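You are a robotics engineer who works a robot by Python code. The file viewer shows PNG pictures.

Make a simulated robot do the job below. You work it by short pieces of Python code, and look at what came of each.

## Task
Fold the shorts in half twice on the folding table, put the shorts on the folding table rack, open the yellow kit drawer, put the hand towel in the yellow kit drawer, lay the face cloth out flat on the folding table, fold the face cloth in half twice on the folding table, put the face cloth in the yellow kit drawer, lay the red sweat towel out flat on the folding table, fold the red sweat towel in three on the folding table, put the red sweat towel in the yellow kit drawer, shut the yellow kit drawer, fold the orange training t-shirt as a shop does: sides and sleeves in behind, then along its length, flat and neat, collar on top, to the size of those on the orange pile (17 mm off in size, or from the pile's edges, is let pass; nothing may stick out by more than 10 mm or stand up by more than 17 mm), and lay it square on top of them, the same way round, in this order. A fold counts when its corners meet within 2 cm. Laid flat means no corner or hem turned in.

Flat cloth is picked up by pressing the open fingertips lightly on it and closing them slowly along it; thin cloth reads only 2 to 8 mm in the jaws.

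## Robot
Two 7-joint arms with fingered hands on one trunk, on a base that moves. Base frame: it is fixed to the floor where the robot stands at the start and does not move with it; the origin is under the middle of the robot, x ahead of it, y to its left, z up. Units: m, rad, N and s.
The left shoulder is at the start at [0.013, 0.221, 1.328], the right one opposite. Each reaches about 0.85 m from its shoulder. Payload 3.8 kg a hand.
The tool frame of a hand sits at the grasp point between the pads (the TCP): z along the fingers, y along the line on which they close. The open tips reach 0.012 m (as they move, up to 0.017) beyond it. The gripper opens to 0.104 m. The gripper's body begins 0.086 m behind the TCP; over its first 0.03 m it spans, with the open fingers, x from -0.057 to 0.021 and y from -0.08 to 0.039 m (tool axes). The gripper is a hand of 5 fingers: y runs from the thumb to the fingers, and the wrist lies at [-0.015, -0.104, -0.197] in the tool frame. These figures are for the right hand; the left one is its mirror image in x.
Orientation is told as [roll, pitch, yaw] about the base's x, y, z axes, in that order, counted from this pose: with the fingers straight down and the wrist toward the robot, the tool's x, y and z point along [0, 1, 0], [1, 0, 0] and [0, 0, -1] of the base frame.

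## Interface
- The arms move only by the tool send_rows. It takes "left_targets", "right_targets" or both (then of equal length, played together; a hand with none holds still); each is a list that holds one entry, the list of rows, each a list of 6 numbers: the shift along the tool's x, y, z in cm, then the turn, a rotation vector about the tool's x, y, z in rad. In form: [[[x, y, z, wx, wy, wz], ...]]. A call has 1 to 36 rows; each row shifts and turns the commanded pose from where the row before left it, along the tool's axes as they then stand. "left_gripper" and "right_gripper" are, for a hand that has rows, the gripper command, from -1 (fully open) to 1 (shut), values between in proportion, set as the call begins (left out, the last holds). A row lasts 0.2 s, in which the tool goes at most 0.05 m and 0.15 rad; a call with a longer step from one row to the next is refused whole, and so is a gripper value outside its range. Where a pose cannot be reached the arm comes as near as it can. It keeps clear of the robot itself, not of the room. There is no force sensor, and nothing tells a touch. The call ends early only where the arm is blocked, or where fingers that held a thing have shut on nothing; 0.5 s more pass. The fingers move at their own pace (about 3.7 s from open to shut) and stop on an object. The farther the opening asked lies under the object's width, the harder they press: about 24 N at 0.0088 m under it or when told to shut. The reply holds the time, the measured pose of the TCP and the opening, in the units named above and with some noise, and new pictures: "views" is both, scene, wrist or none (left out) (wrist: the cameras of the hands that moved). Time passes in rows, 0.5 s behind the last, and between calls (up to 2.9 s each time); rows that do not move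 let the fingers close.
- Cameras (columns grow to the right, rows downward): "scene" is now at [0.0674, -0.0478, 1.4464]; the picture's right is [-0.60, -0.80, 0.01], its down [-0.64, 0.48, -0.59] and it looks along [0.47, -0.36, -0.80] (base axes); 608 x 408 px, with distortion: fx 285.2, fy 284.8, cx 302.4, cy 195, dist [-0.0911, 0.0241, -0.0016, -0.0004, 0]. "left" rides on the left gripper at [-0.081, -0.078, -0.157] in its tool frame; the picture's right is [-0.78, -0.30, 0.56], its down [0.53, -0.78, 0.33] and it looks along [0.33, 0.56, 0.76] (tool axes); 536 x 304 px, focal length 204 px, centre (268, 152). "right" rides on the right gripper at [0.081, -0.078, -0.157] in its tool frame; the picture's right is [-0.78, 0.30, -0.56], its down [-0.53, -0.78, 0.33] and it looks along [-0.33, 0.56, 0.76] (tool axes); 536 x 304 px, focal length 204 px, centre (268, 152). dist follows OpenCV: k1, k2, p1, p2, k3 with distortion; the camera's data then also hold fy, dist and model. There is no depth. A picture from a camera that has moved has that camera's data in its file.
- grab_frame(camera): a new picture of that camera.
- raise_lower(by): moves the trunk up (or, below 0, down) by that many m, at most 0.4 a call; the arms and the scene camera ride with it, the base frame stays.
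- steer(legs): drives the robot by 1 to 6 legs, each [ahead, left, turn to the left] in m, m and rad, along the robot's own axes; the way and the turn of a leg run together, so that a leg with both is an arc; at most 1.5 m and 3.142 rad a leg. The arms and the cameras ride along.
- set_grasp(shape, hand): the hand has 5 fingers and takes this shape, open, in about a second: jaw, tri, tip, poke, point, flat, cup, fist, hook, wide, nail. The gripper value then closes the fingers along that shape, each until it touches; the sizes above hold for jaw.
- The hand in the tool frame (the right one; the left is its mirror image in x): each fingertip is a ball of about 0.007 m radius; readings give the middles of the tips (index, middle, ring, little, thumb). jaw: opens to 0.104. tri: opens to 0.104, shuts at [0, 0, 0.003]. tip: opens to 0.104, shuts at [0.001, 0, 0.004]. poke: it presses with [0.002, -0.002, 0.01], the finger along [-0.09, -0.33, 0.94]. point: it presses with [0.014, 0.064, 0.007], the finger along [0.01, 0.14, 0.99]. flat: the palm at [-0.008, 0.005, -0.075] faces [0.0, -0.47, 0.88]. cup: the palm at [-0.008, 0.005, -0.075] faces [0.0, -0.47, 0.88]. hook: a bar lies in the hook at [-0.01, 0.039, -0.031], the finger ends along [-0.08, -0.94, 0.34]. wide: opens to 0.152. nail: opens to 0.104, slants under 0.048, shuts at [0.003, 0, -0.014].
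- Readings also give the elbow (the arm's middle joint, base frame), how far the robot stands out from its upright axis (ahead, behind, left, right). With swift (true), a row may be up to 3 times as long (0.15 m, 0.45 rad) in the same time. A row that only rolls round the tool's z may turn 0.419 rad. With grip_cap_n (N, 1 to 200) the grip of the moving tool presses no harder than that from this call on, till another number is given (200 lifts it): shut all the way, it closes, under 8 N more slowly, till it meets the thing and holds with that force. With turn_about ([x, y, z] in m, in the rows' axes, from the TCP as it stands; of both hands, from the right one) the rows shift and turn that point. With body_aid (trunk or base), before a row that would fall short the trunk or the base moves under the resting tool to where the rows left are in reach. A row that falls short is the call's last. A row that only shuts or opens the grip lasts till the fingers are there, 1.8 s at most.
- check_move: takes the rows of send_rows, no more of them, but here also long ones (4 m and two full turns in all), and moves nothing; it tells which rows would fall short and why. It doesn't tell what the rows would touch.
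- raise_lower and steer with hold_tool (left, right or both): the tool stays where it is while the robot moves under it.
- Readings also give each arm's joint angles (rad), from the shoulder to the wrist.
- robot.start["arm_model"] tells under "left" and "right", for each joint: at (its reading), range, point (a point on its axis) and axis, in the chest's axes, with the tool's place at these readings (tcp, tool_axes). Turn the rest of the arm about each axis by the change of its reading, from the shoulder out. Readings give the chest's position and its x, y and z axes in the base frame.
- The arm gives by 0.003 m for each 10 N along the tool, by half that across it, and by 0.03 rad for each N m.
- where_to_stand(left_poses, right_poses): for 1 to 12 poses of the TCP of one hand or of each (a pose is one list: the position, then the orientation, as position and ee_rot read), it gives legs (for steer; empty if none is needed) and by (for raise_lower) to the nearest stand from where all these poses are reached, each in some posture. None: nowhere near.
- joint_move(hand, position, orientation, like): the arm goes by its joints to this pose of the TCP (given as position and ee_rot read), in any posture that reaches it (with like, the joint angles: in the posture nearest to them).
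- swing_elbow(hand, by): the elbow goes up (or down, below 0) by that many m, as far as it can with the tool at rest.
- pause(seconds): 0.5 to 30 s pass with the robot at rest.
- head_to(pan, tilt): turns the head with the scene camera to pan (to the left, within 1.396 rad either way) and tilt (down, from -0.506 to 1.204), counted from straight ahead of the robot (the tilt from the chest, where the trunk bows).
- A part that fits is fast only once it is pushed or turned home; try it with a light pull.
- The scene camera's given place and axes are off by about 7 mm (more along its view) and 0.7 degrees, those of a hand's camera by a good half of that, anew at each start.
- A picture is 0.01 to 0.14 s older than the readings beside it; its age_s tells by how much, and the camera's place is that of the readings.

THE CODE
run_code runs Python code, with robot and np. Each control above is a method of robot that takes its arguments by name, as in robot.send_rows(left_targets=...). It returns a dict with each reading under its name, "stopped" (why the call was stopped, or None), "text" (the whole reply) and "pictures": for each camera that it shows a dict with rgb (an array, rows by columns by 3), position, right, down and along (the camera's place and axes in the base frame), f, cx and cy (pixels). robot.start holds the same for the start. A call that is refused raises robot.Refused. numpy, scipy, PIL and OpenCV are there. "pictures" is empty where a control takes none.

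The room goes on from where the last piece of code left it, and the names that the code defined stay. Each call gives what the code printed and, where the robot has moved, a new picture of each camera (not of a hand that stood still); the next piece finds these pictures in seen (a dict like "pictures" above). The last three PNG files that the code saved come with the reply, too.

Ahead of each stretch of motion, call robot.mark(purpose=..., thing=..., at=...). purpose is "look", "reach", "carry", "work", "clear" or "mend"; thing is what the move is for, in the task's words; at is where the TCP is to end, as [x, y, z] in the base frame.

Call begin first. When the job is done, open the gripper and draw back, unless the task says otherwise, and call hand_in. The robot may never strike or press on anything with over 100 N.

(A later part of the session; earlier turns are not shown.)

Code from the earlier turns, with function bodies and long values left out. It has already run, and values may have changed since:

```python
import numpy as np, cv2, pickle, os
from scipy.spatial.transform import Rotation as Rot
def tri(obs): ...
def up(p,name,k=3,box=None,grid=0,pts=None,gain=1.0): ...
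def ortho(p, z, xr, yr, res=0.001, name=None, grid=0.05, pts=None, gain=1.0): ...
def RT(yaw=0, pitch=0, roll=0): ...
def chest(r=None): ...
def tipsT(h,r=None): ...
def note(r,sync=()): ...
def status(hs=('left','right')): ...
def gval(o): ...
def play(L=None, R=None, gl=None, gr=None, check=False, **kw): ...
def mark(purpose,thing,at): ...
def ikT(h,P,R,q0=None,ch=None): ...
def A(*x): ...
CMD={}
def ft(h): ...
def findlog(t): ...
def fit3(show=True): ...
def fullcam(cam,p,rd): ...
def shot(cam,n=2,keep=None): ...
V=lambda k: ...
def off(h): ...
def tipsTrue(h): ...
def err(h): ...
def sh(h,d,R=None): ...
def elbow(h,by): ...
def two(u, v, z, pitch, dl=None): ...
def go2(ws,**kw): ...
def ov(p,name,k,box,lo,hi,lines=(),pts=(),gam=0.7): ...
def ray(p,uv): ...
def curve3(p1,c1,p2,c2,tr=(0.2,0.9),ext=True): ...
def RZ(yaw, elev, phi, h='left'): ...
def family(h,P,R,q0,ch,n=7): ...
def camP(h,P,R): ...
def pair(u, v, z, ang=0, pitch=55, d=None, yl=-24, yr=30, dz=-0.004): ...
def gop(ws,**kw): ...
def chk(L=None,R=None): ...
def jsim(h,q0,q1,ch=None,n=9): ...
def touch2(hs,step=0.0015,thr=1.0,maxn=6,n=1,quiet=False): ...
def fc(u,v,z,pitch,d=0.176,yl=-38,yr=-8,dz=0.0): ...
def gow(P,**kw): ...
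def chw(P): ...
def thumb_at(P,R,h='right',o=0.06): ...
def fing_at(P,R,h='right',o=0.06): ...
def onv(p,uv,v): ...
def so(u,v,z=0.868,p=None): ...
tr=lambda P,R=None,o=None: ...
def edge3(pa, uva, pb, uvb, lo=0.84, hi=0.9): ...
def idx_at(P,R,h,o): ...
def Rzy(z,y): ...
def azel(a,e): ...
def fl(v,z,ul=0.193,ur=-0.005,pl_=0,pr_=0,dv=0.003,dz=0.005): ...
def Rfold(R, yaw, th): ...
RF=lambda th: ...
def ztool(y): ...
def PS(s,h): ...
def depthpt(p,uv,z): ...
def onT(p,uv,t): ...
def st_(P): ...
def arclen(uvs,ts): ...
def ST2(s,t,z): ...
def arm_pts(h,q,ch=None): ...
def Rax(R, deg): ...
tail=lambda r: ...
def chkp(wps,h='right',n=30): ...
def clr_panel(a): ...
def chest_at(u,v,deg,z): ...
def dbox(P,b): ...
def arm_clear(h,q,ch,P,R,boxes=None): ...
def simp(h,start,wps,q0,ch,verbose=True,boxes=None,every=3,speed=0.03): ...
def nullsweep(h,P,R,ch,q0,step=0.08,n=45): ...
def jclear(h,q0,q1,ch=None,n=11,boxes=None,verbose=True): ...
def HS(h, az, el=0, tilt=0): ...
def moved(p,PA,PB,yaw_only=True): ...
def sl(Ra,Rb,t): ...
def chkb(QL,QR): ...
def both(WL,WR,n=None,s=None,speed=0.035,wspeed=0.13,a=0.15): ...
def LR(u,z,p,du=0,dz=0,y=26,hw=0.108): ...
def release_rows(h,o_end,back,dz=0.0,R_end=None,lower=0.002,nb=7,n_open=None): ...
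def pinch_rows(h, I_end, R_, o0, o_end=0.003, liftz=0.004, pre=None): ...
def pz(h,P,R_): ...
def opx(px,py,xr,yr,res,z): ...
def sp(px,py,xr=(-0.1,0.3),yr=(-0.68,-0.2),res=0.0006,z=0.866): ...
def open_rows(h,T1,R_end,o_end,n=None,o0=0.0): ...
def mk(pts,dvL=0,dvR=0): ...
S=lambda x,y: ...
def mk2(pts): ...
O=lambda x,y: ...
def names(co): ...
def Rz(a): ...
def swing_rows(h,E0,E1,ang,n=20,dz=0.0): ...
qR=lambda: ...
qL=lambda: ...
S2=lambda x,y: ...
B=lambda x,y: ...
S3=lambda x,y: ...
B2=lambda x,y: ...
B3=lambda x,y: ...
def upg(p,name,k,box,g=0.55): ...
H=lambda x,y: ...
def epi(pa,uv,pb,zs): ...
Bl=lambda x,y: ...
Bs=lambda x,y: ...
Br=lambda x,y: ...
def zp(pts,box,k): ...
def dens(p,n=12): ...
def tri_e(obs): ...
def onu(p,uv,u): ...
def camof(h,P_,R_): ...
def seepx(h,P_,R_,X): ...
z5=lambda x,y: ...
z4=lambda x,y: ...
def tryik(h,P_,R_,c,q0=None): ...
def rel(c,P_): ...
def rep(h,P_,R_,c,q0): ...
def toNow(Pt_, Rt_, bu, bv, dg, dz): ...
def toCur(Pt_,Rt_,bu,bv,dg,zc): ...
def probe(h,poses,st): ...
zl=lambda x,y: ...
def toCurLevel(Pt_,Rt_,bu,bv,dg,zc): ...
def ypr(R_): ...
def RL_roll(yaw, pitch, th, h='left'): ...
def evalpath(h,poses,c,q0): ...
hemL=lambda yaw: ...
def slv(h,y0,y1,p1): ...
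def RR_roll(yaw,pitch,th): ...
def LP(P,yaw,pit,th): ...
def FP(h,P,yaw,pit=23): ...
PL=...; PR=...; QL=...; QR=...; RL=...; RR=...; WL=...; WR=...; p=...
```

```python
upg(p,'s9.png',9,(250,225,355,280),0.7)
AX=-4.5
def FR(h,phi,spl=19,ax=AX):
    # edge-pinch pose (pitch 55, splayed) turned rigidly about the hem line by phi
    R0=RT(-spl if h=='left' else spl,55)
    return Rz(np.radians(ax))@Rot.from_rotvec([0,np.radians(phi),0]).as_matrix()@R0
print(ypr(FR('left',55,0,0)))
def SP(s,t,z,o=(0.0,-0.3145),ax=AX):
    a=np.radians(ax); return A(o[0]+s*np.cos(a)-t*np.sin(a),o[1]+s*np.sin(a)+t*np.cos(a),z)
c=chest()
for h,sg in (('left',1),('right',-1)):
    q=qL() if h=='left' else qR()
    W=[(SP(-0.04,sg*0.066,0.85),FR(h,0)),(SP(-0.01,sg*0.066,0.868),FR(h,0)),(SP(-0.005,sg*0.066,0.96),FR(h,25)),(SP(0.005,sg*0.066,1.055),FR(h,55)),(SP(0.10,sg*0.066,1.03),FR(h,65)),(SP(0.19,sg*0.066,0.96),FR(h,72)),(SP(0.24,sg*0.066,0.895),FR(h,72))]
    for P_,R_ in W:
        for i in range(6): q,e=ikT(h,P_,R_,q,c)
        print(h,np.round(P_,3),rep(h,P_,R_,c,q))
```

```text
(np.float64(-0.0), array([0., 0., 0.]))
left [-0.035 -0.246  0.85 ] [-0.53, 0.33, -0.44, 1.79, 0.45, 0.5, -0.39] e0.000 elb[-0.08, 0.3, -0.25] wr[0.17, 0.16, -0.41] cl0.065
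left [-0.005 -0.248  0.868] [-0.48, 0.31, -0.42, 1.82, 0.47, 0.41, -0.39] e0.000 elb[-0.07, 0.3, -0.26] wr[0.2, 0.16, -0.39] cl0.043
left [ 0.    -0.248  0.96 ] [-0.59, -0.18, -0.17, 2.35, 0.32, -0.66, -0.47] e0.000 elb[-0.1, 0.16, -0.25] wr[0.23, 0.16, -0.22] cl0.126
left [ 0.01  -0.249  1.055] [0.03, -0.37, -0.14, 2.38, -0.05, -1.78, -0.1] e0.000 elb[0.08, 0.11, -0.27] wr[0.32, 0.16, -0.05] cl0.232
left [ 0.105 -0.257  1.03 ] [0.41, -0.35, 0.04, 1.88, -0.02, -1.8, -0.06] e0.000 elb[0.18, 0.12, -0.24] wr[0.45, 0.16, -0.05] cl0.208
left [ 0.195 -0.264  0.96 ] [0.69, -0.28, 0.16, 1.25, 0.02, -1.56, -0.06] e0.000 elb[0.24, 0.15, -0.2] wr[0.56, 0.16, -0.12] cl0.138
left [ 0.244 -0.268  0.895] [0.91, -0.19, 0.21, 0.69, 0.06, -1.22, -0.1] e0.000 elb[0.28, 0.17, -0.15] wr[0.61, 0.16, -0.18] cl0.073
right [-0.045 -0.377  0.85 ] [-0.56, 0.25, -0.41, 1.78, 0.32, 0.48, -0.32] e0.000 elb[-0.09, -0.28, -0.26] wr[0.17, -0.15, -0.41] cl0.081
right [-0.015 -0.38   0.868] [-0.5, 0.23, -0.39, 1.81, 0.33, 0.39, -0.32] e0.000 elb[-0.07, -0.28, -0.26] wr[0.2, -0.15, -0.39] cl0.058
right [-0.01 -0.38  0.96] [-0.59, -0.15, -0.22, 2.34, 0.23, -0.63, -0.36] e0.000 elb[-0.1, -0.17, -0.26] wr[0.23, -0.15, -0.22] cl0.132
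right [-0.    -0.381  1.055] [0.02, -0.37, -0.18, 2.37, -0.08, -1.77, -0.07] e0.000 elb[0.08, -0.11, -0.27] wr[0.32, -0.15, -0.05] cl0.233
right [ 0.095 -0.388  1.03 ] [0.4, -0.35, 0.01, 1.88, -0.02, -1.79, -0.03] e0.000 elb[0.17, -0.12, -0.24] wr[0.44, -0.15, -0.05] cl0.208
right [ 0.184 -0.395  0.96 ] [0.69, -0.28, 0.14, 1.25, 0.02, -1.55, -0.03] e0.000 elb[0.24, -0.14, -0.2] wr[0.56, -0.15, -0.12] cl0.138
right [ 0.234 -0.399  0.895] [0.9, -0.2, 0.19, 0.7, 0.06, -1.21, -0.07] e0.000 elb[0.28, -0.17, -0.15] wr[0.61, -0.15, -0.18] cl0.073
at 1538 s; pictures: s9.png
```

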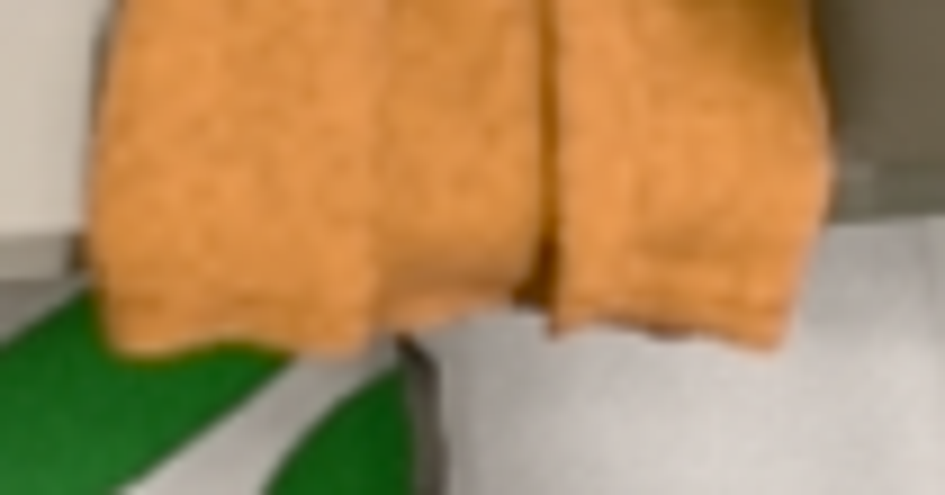

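```python
WL=[(SP(-0.03,0.085,0.925)-off('left'),FR('left',0))]
WR=[(SP(-0.03,-0.085,0.925)-off('right'),FR('right',0))]
QL,QR=both(WL,WR,n=7)
if chkb(QL,QR):
    mark('reach','orange t-shirt hem',SP(-0.03,-0.066,0.85))
    play(L=QL,R=QR)
    for h in ('left','right'): note(robot.set_grasp(shape='jaw',hand=h))
    status()
    pl=shot('left',4,'l9'); upg(pl,'l9.png',2,(0,0,536,304),0.7); pr=shot('right',4,'r9'); upg(pr,'r9.png',2,(0,0,536,304),0.7)
    for h in ('left','right'): print(np.round(tipsTrue(h),4))
```

```text
left max step 1.53 0.016
right max step 1.69 0.018
['every row is in reach']
t 1541.8 base [-0.3815 -0.291  -0.0735] chest [-0.4035 -0.2898  1.2924] trunk [-0.363, 0.094] out [0.4, 0.38, 0.38, 0.36]
  left [-0.022  -0.2251  0.9264] err [0.2976 1.8628 0.0518] mm [-0.001  0.    -0.002] open 0.0972 q [-0.648, 0.361, -0.314, 2.087, 0.482, 0.288, -0.398] elb [-0.4907  0.0328  1.058 ]
  right [-0.0383 -0.3978  0.9215] err [ 0.3294  0.5551 -0.7415] mm [-0.002  0.001 -0.   ] open 0.1 q [-0.663, 0.278, -0.318, 2.07, 0.342, 0.283, -0.333] elb [-0.5432 -0.573   1.0552]
[[ 0.0053 -0.244   0.9677]
 [ 0.0149 -0.2305  0.9721]
 [ 0.0194 -0.2145  0.9743]
 [ 0.0097 -0.1934  0.9842]
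 [-0.0524 -0.2124  0.8763]]
[[-0.003  -0.3813  0.9724]
 [ 0.0025 -0.3974  0.9706]
 [ 0.0046 -0.4146  0.9782]
 [-0.0092 -0.4351  0.9855]
 [-0.0644 -0.3953  0.8787]]
at 1544 s; pictures: scene, right, left, l9.png, r9.png
```

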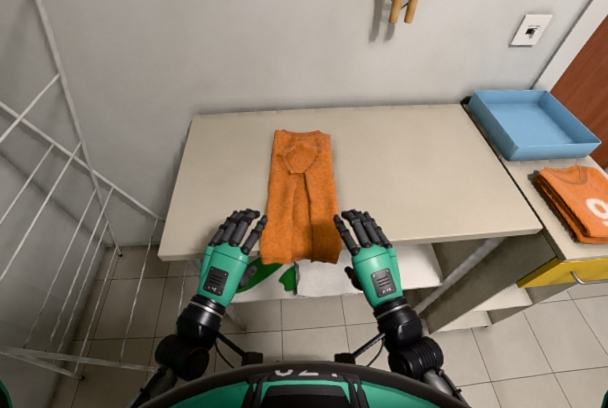

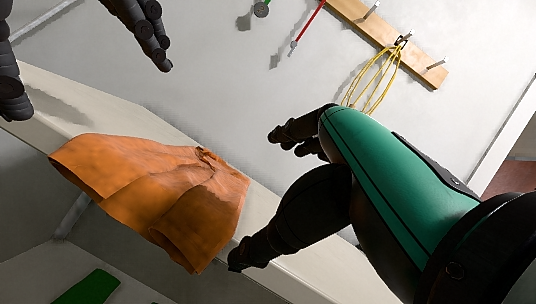

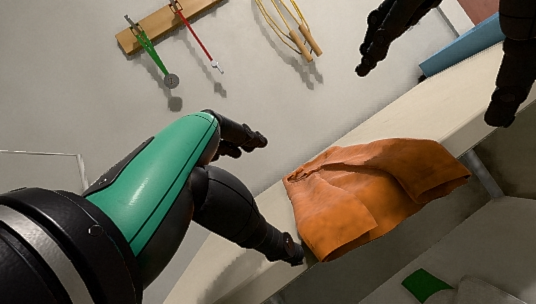

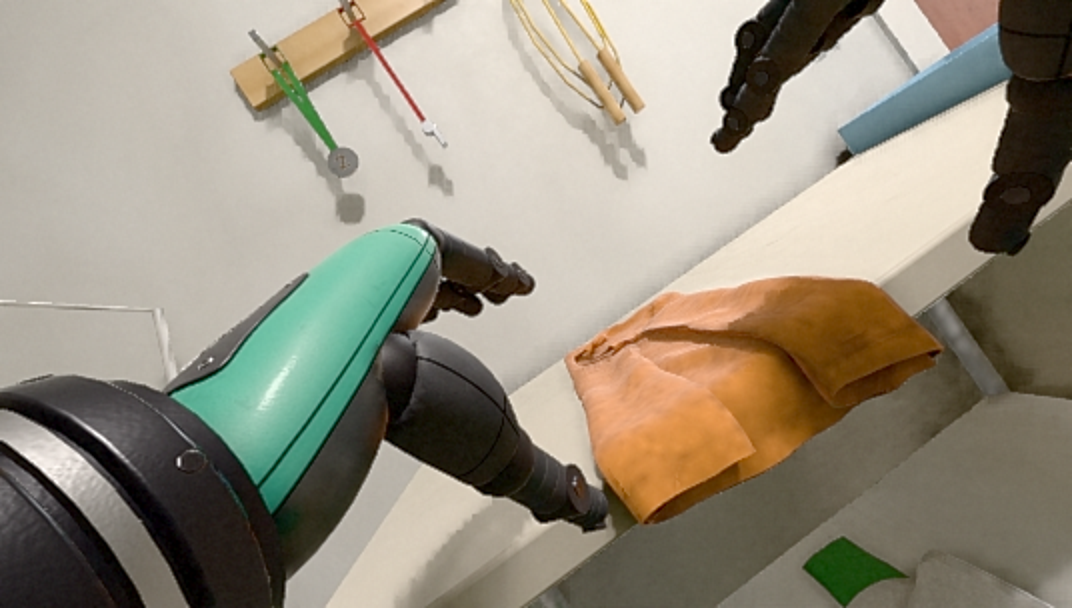

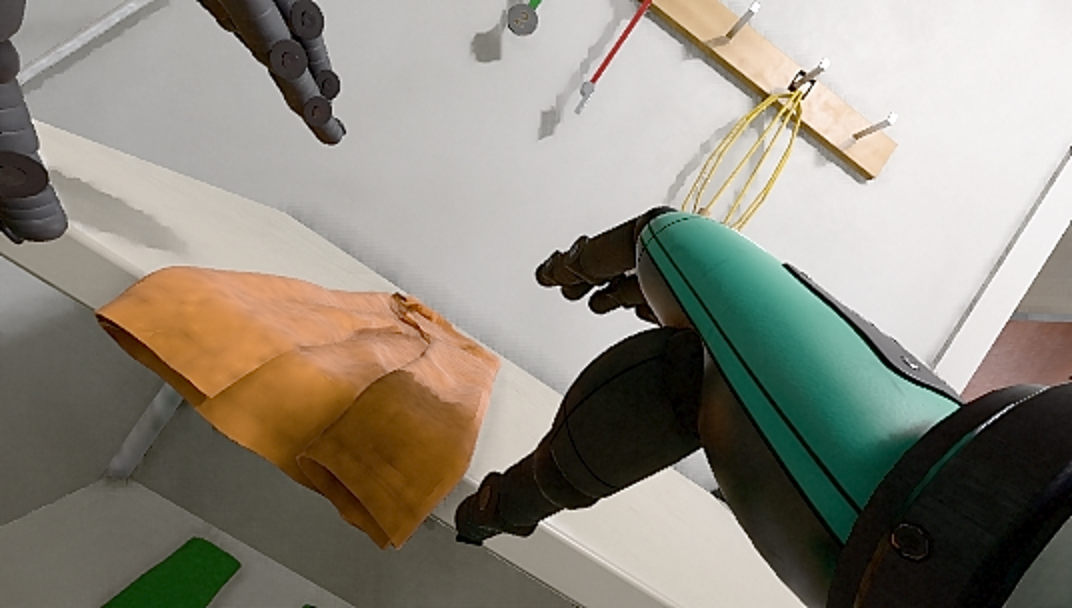

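```python
Z=lambda q: zp([q],(0,0),2)[0]
for n,a_,b_ in [('left fold corner',(648,524),(97,315)),('left seam corner',(754,450),(210,399)),('right fold corner',(942,349),(398,548)),('right seam corner',(833,398),(299,457))]:
    print(n,tri([(pl,Z(a_)),(pr,Z(b_))]))
for q in [(700,503),(760,475),(830,420),(880,392)]:
    print(q,[np.round(onu(pl,Z(q),u),4) for u in (-0.008,-0.02)])
```

```text
left fold corner (array([-0.0238, -0.2282,  0.8408]), [array([-0.2, -0.4]), array([-0.4,  0.3])])
left seam corner (array([-0.0271, -0.2884,  0.839 ]), [array([1.2, 1.3]), array([ 1.4, -1.4])])
right fold corner (array([-0.0262, -0.3938,  0.8243]), [array([1. , 0.7]), array([ 0.6, -1. ])])
right seam corner (array([-0.0275, -0.3338,  0.8373]), [array([1. , 0.8]), array([ 0.8, -1. ])])
(700, 503) [array([-0.008 , -0.2558,  0.8243]), array([-0.02  , -0.2542,  0.8316])]
(760, 475) [array([-0.008 , -0.2894,  0.8175]), array([-0.02  , -0.2859,  0.8252])]
(830, 420) [array([-0.008 , -0.3364,  0.8187]), array([-0.02  , -0.3301,  0.8263])]
(880, 392) [array([-0.008 , -0.3673,  0.8148]), array([-0.02  , -0.3593,  0.8226])]
at 1544 s; pictures: none, as the robot has not moved
```

```python
oL,oR=0.086,0.097
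RLp,RRp=FR('left',0),FR('right',0)
WL=[thumb_at(A(-0.055,-0.228,0.835),RLp,'left',oL),thumb_at(A(-0.045,-0.240,0.810),RLp,'left',oL),thumb_at(A(-0.022,-0.248,0.8075),RLp,'left',oL),thumb_at(A(-0.002,-0.250,0.810),RLp,'left',oL)]
WR=[thumb_at(A(-0.062,-0.388,0.828),RRp,'right',oR),thumb_at(A(-0.048,-0.381,0.801),RRp,'right',oR),thumb_at(A(-0.022,-0.377,0.7985),RRp,'right',oR),thumb_at(A(-0.002,-0.376,0.801),RRp,'right',oR)]
QL,QR=both(WL,WR,n=11)
if chkb(QL,QR):
    play(L=QL,R=QR,gl=gval(oL),gr=gval(oR))
    status()
    pl=shot('left',4,'l9'); upg(pl,'l9.png',3,(180,40,536,304),0.6); pr=shot('right',4,'r9'); upg(pr,'r9.png',3,(0,40,356,304),0.6)
    for h in ('left','right'): print(np.round(tipsTrue(h),4))
```

```text
left max step 1.51 0.0
right max step 1.6 0.0
['every row is in reach']
t 1548.5 base [-0.3815 -0.291  -0.0735] chest [-0.4034 -0.2898  1.292 ] trunk [-0.363, 0.094] out [0.46, 0.38, 0.36, 0.36]
  left [ 0.024  -0.2593  0.8541] err [-0.0608  0.842  -0.1216] mm [-0.002  0.001 -0.002] open 0.091 q [-0.375, 0.272, -0.435, 1.709, 0.443, 0.4, -0.354] elb [-0.4282  0.0009  1.019 ]
  right [ 0.0257 -0.3695  0.8452] err [ 0.337   0.6281 -0.9475] mm [-0.     0.002 -0.002] open 0.096 q [-0.346, 0.192, -0.426, 1.641, 0.365, 0.4, -0.33] elb [-0.4623 -0.5512  1.0121]
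[[ 0.0506 -0.2789  0.8905]
 [ 0.0568 -0.2626  0.891 ]
 [ 0.0605 -0.2458  0.8949]
 [ 0.0545 -0.2268  0.9033]
 [-0.0025 -0.2493  0.8094]]
[[ 0.0586 -0.3535  0.8866]
 [ 0.0652 -0.3696  0.8911]
 [ 0.0655 -0.3872  0.8936]
 [ 0.0554 -0.4055  0.9031]
 [-0.002  -0.376   0.8001]]
at 1549 s; pictures: scene, right, left, l9.png, r9.png
```

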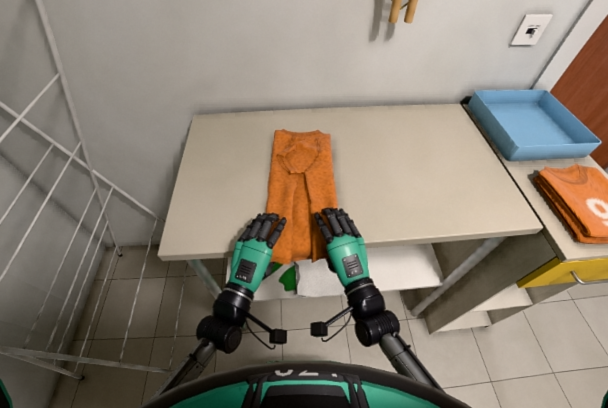

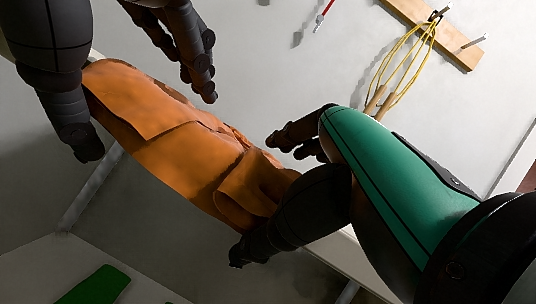

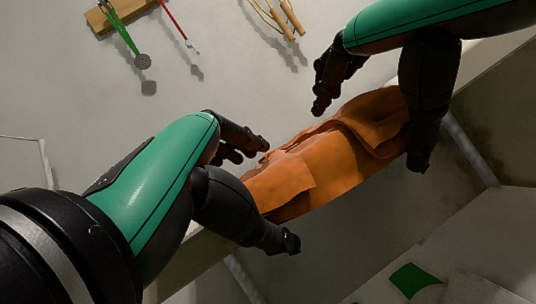

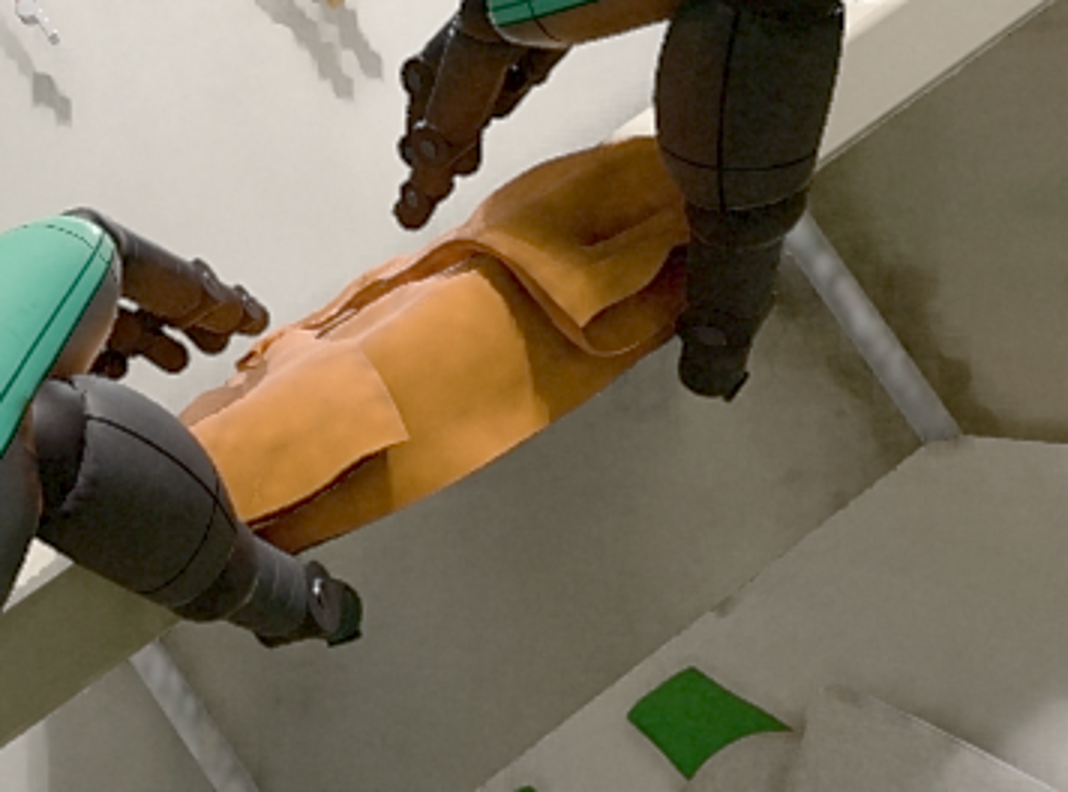

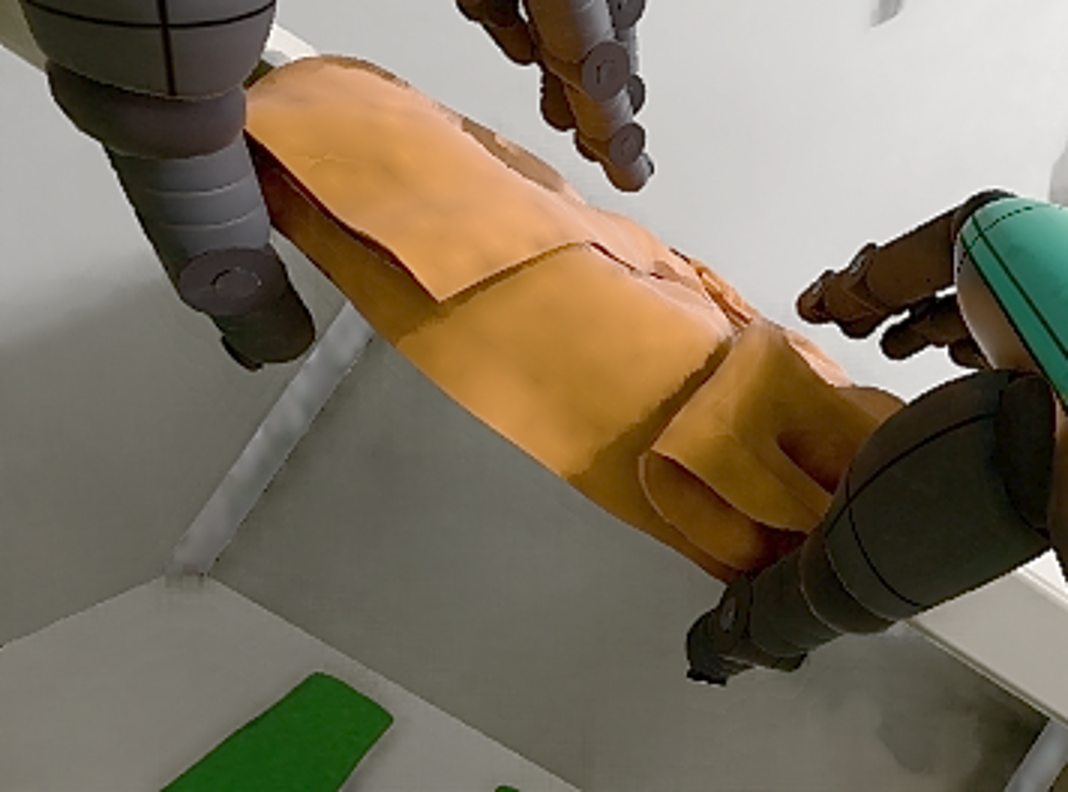

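```python
def scoop(h,o0,R_,v,zs,us,n,zI):
    Q=[]
    for k in range(n):
        o_=max(0.003,o0-max(0,0.0056*(k+1)-0.001)); d=o_+0.016
        zi=np.interp(o_,zI[0],zI[1]); zT=zi-0.819*d+0.001
        Q.append(thumb_at(A(np.interp(zT,zs,us),v,zT),R_,h,o_))
    return Q
n=18
QL=scoop('left',0.089,RLp,-0.250,[0.81,0.817,0.826,0.835,0.858],[-0.002,-0.005,-0.010,-0.012,-0.014],n,([0.003,0.02,0.089],[0.877,0.884,0.894]))
QR=scoop('right',0.097,RRp,-0.378,[0.801,0.815,0.835,0.858],[-0.003,-0.014,-0.021,-0.024],n,([0.003,0.02,0.097],[0.877,0.884,0.893]))
QL+=[QL[-1]]*2; QR+=[QR[-1]]*2
if chkb(QL,QR):
    mark('work','orange t-shirt hem',QR[-1][0]+off('right'))
    play(L=QL,R=QR,gl=1,gr=1)
    status()
    pl=shot('left',4,'l9'); upg(pl,'l9.png',3,(180,40,536,304),0.6); pr=shot('right',4,'r9'); upg(pr,'r9.png',3,(0,40,356,304),0.6)
    p=shot('scene',3,'s9'); up(p,'s9.png',5,box=(210,120,400,320))
    for h in ('left','right'): print(np.round((tipsT(h)-CMD[h][0])@CMD[h][1],4))
```

```text
left max step 0.39 0.0
right max step 0.62 0.0
['every row is in reach']
t 1553.3 base [-0.3815 -0.291  -0.0735] chest [-0.4035 -0.2898  1.292 ] trunk [-0.363, 0.094] out [0.41, 0.38, 0.37, 0.36]
  left [-0.0096 -0.2493  0.8729] err [-0.0347  1.2869  0.1866] mm [-0.001  0.    -0.003] open 0.0244 q [-0.508, 0.305, -0.407, 1.847, 0.438, 0.394, -0.375] elb [-0.4616  0.0128  1.0351]
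  right [-0.0229 -0.3784  0.8682] err [ 0.2862  0.3194 -0.5168] mm [-0.002  0.001 -0.002] open 0.0206 q [-0.525, 0.243, -0.396, 1.829, 0.36, 0.396, -0.353] elb [-0.5101 -0.5633  1.033 ]
[[-0.0041  0.055   0.0031]
 [ 0.0114  0.0022  0.0048]
 [ 0.0277  0.0001  0.0009]
 [ 0.0444  0.0431 -0.0132]
 [ 0.0013 -0.013   0.0033]]
[[ 0.006   0.0572  0.0033]
 [-0.0112  0.0017  0.0062]
 [-0.0267 -0.0007  0.0017]
 [-0.0419  0.0014 -0.0119]
 [ 0.0005 -0.0114  0.0052]]
at 1556 s; pictures: scene, right, left, l9.png, r9.png, s9.png
```

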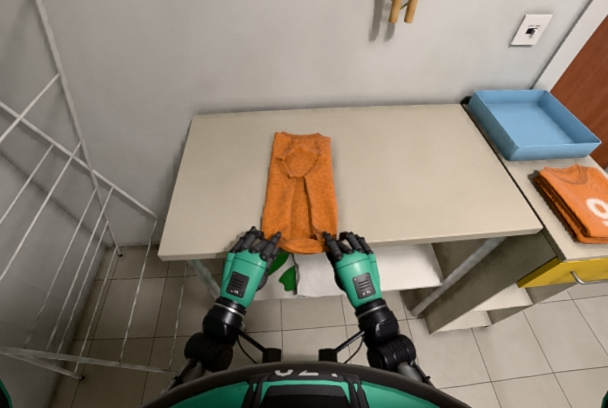

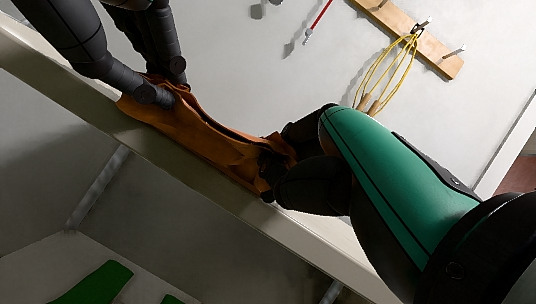

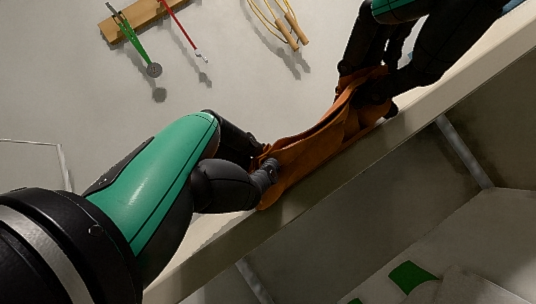

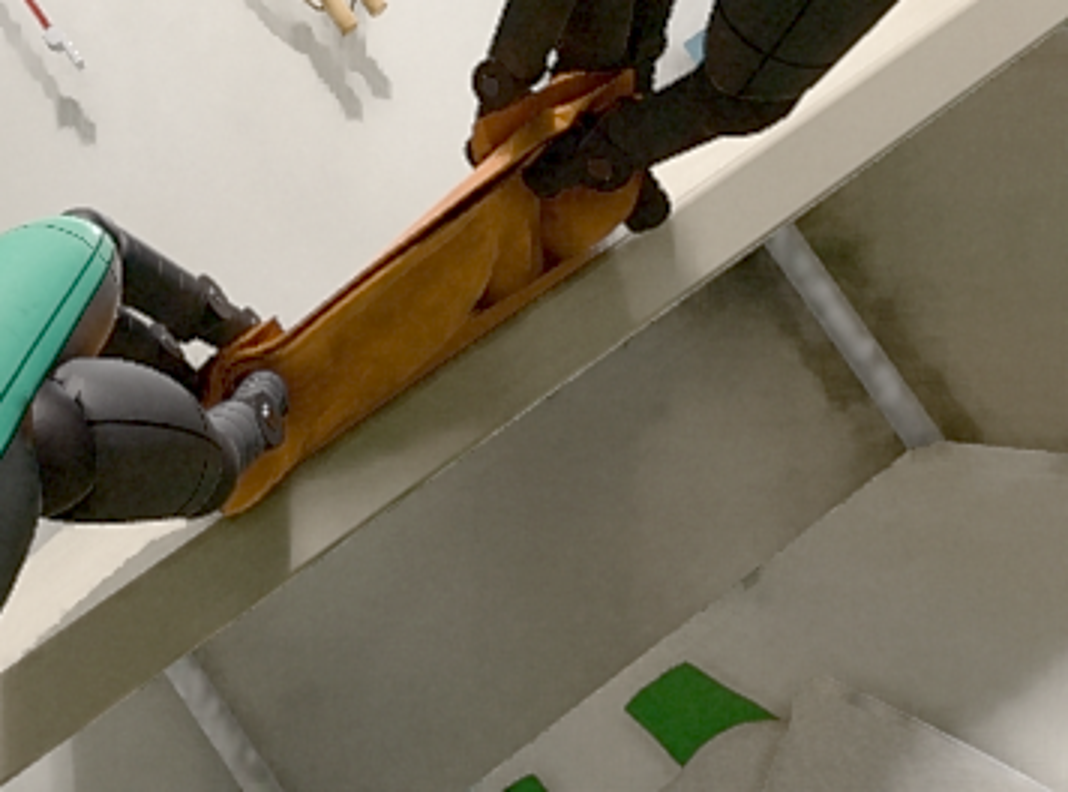

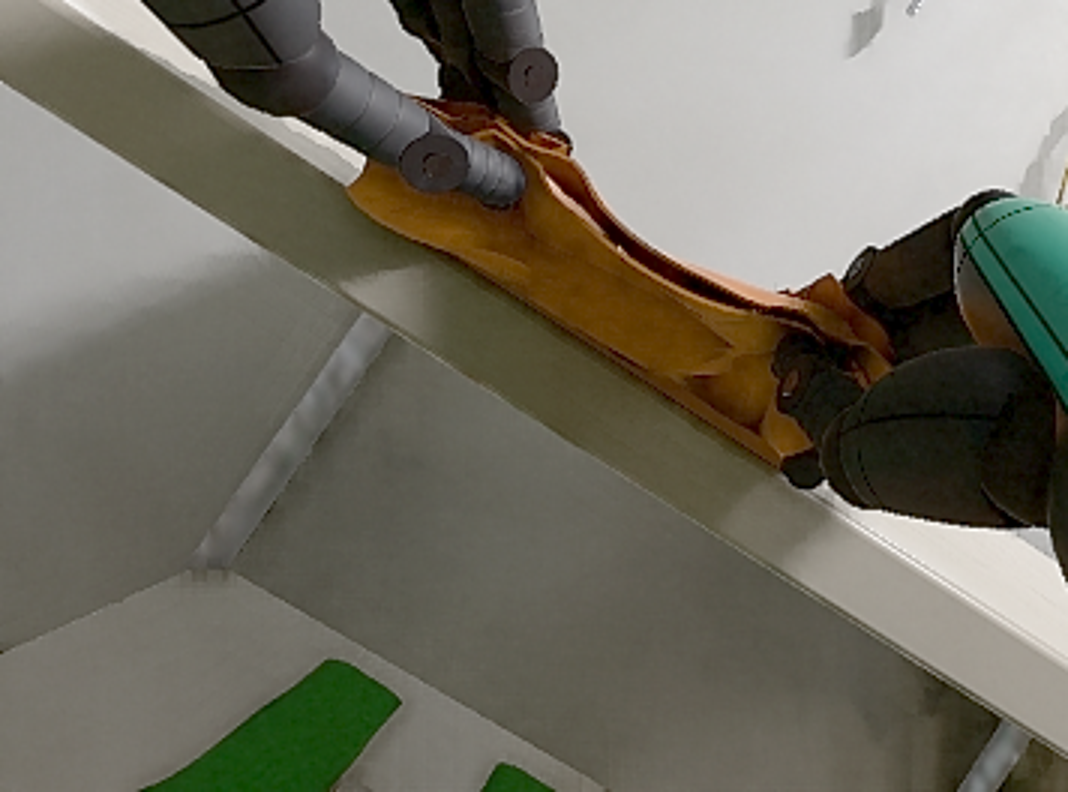

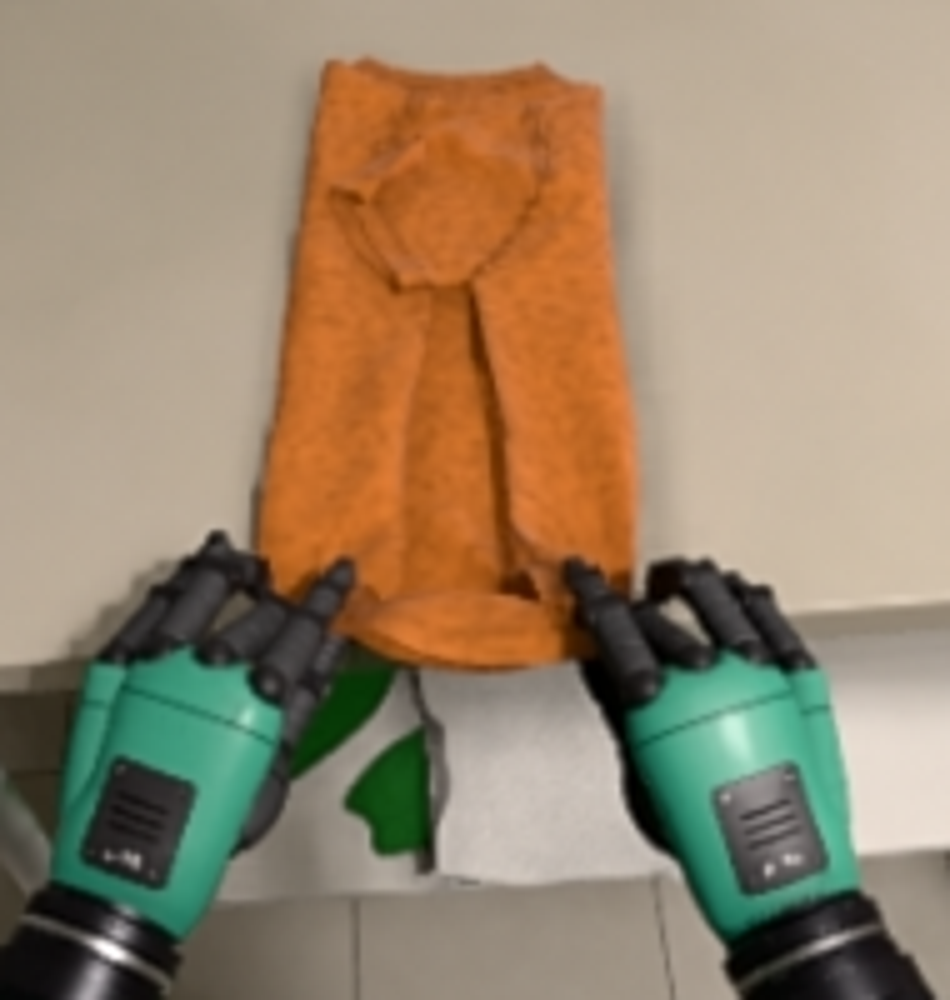

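```python
r=robot.grab_frame(camera='scene'); print(r['text'][:2500])
```

```text
taken
at 1556 s; pictures: none, as the robot has not moved
```

```python
r=robot.pause(seconds=0.5); note(r)
status()
for h in ('left','right'): print(np.round((tipsT(h)-CMD[h][0])@CMD[h][1],4)); print(np.round(tipsTrue(h),4))
pl=shot('left',5,'l9'); upg(pl,'l9.png',6,(220,40,420,220),0.45); pr=shot('right',5,'r9'); upg(pr,'r9.png',6,(100,50,320,220),0.45)
p=shot('scene',4,'s9'); upg(p,'s9.png',9,(240,205,360,275),0.7)
```

```text
t 1556.6 base [-0.3815 -0.291  -0.0735] chest [-0.4036 -0.2898  1.292 ] trunk [-0.363, 0.094] out [0.4, 0.38, 0.37, 0.36]
  left [-0.0097 -0.2491  0.8732] err [-0.0993  1.501   0.4866] mm [-0.001  0.    -0.003] open 0.0212 q [-0.51, 0.305, -0.407, 1.848, 0.438, 0.393, -0.375] elb [-0.4616  0.0128  1.0351]
  right [-0.023  -0.3782  0.8682] err [ 0.2046  0.4349 -0.5168] mm [-0.002  0.002 -0.001] open 0.0182 q [-0.525, 0.243, -0.396, 1.829, 0.36, 0.396, -0.353] elb [-0.5101 -0.5633  1.033 ]
[[-0.0054  0.0355  0.0071]
 [ 0.0099  0.0003  0.003 ]
 [ 0.0282  0.0236  0.0005]
 [ 0.0434  0.0409 -0.0131]
 [-0.0096  0.0153 -0.0075]]
[[ 0.011  -0.2668  0.8967]
 [-0.0045 -0.2433  0.8703]
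 [ 0.0132 -0.2311  0.8908]
 [ 0.0181 -0.2166  0.9128]
 [-0.0122 -0.2612  0.8885]]
[[ 0.0051  0.0361  0.0078]
 [-0.0085 -0.0032  0.0014]
 [-0.0265  0.0209  0.0013]
 [-0.0416  0.0236 -0.0118]
 [ 0.0111  0.0196 -0.0084]]
[[ 0.0041 -0.3653  0.8965]
 [-0.0194 -0.3855  0.8679]
 [-0.0016 -0.3994  0.8877]
 [-0.0067 -0.4163  0.8975]
 [-0.0194 -0.3652  0.8922]]
at 1557 s; pictures: scene, l9.png, r9.png, s9.png
```

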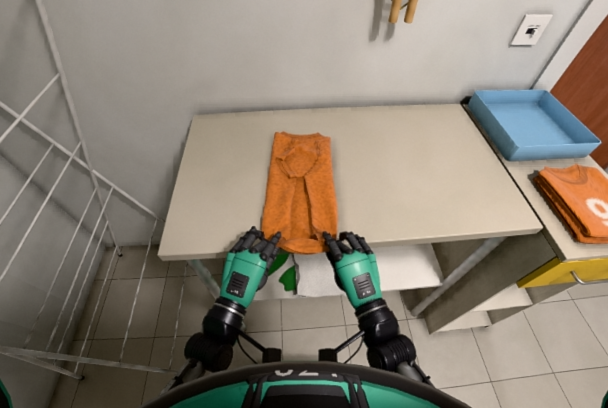

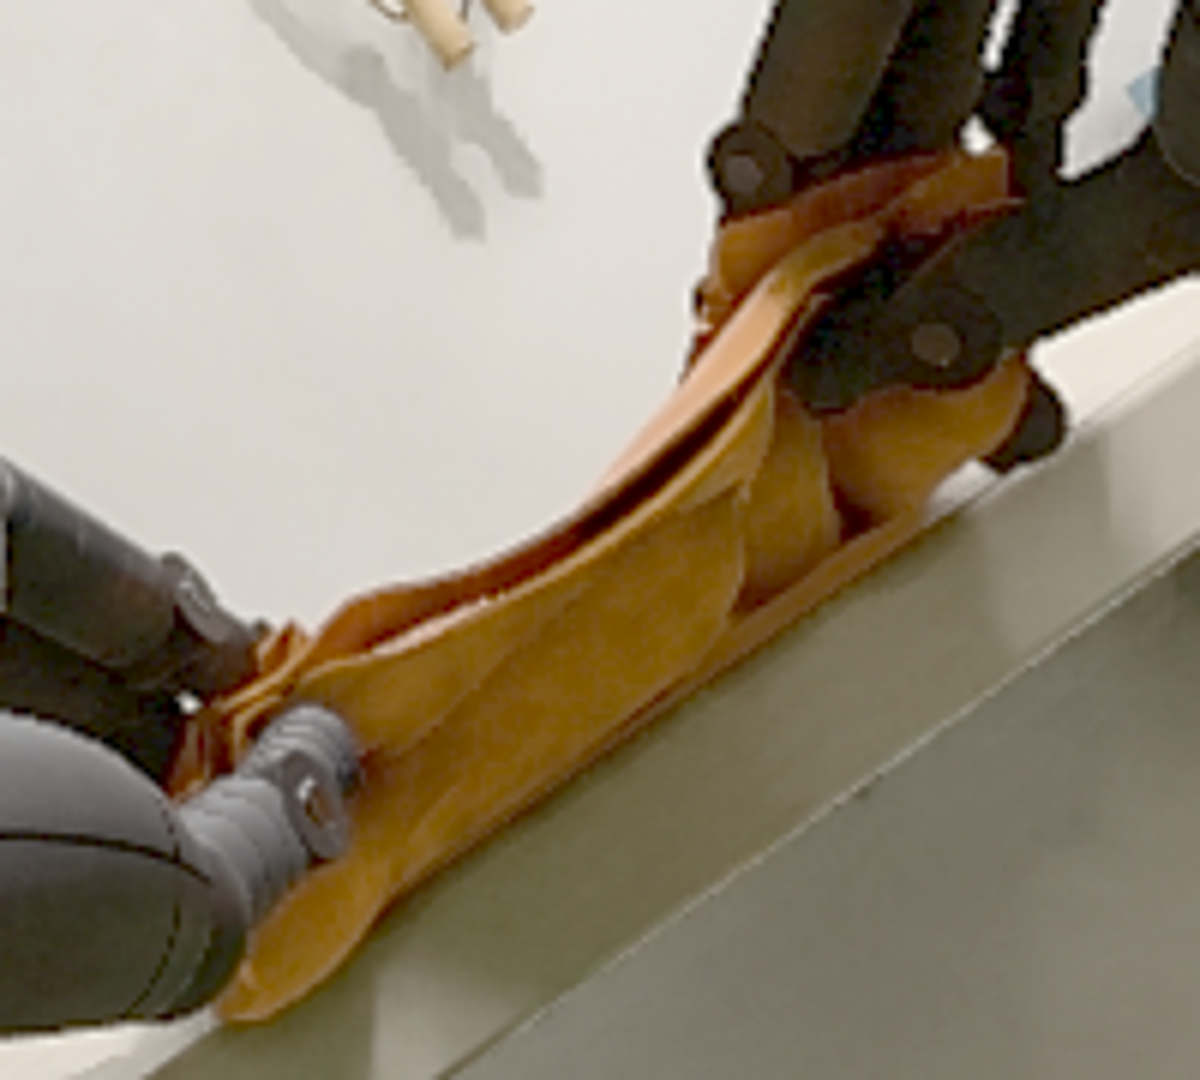

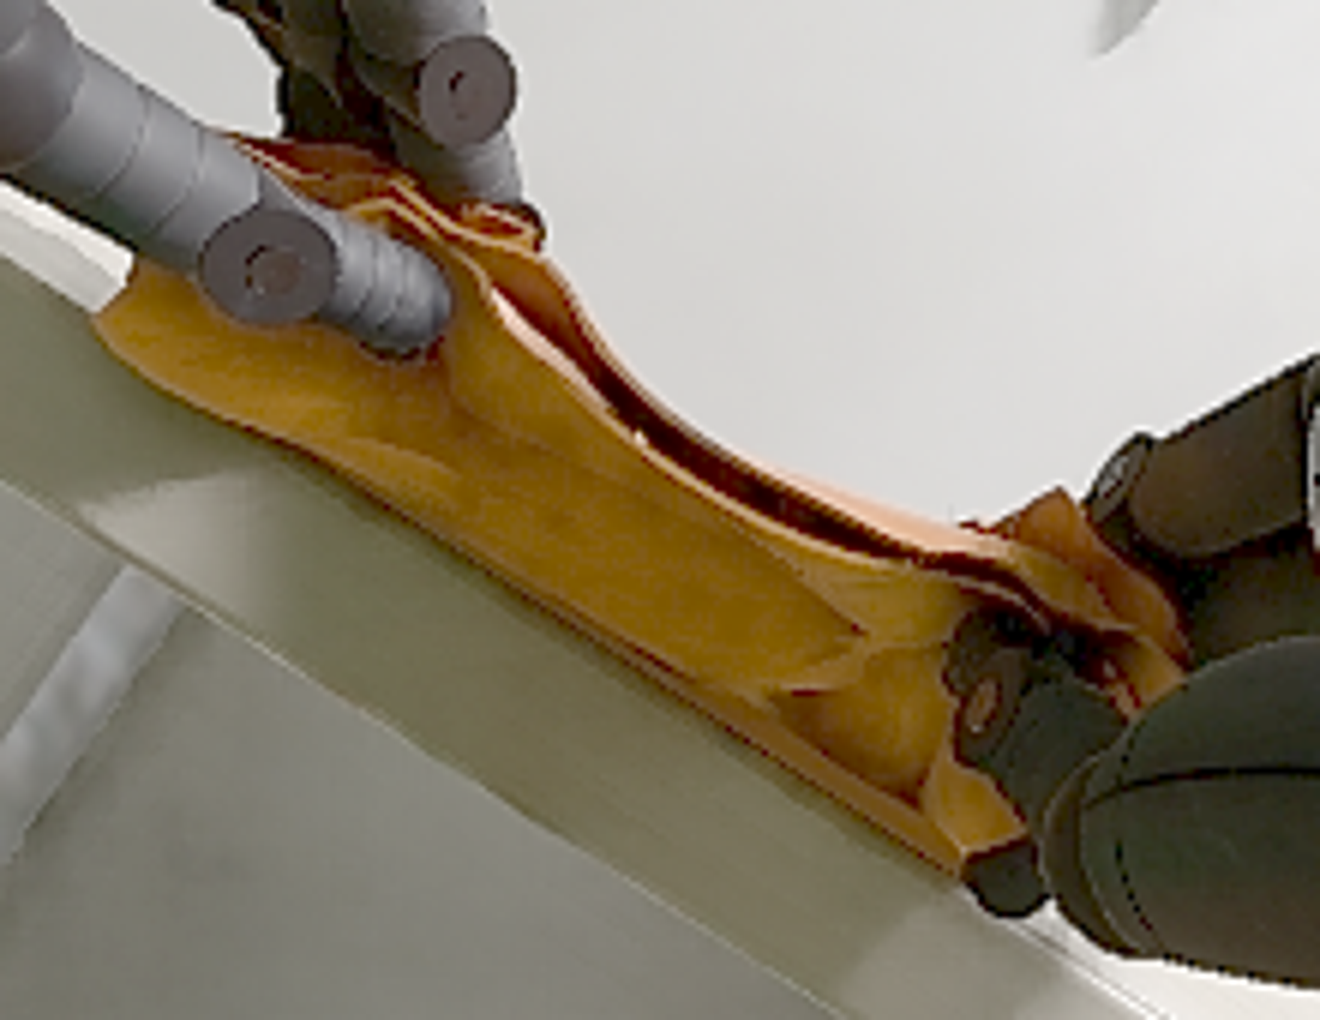

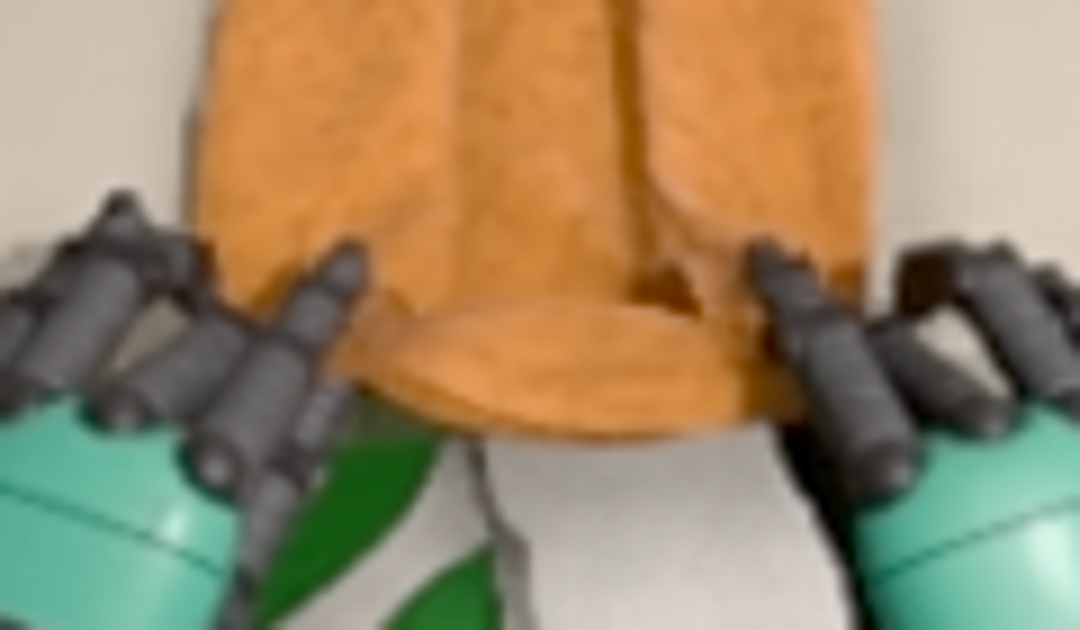

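```python
mark('mend','orange t-shirt hem',CMD['right'][0]+off('right')+A(0,0,0.008))
PL,RL=CMD['left']; PR,RR=CMD['right']
QL=[(PL+A(0.0005,0.0005,0.0012)*min(k,5),RL) for k in range(1,8)]; QR=[(PR+A(0.001,-0.0003,0.0018)*min(k,5),RR) for k in range(1,8)]
play(L=QL,R=QR,gl=gval(0.034),gr=gval(0.034))
status()
for h in ('left','right'): print(np.round((tipsT(h)-CMD[h][0])@CMD[h][1],4)); print(np.round(tipsTrue(h),4))
pl=shot('left',5,'l9'); upg(pl,'l9.png',5,(220,40,440,240),0.45); pr=shot('right',5,'r9'); upg(pr,'r9.png',5,(90,40,320,240),0.45)
p=shot('scene',4,'s9'); upg(p,'s9.png',9,(240,205,360,275),0.7)
```

```text
t 1558.1 base [-0.3815 -0.291  -0.0735] chest [-0.4035 -0.2898  1.292 ] trunk [-0.363, 0.094] out [0.4, 0.38, 0.37, 0.36]
  left [-0.0075 -0.2469  0.8783] err [-0.3843  1.2578 -0.4134] mm [-0.002  0.001 -0.004] open 0.0356 q [-0.515, 0.311, -0.396, 1.869, 0.443, 0.375, -0.375] elb [-0.4624  0.0149  1.036 ]
  right [-0.0177 -0.3794  0.8779] err [0.4754 0.723  0.1832] mm [-0.002  0.002 -0.001] open 0.0348 q [-0.527, 0.239, -0.386, 1.861, 0.363, 0.363, -0.358] elb [-0.5111 -0.5621  1.0329]
[[-0.0043  0.0237  0.0036]
 [ 0.0124  0.023   0.0039]
 [ 0.0286  0.0245  0.0002]
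 [ 0.0437  0.0252 -0.0121]
 [ 0.0007 -0.0266  0.0019]]
[[ 0.0051 -0.2595  0.895 ]
 [ 0.0116 -0.2441  0.8943]
 [ 0.0161 -0.2284  0.8976]
 [ 0.0133 -0.2106  0.9053]
 [-0.0206 -0.2428  0.8548]]
[[ 0.0066  0.0247  0.0049]
 [-0.0104  0.0243  0.0045]
 [-0.0266  0.0244  0.0009]
 [-0.0416  0.0278 -0.0114]
 [ 0.0004 -0.024   0.004 ]]
[[ 0.     -0.3676  0.8979]
 [ 0.0038 -0.3842  0.8977]
 [ 0.005  -0.4006  0.8999]
 [ 0.0009 -0.4171  0.9097]
 [-0.0262 -0.3808  0.8585]]
at 1558 s; pictures: scene, right, left, l9.png, r9.png, s9.png
```

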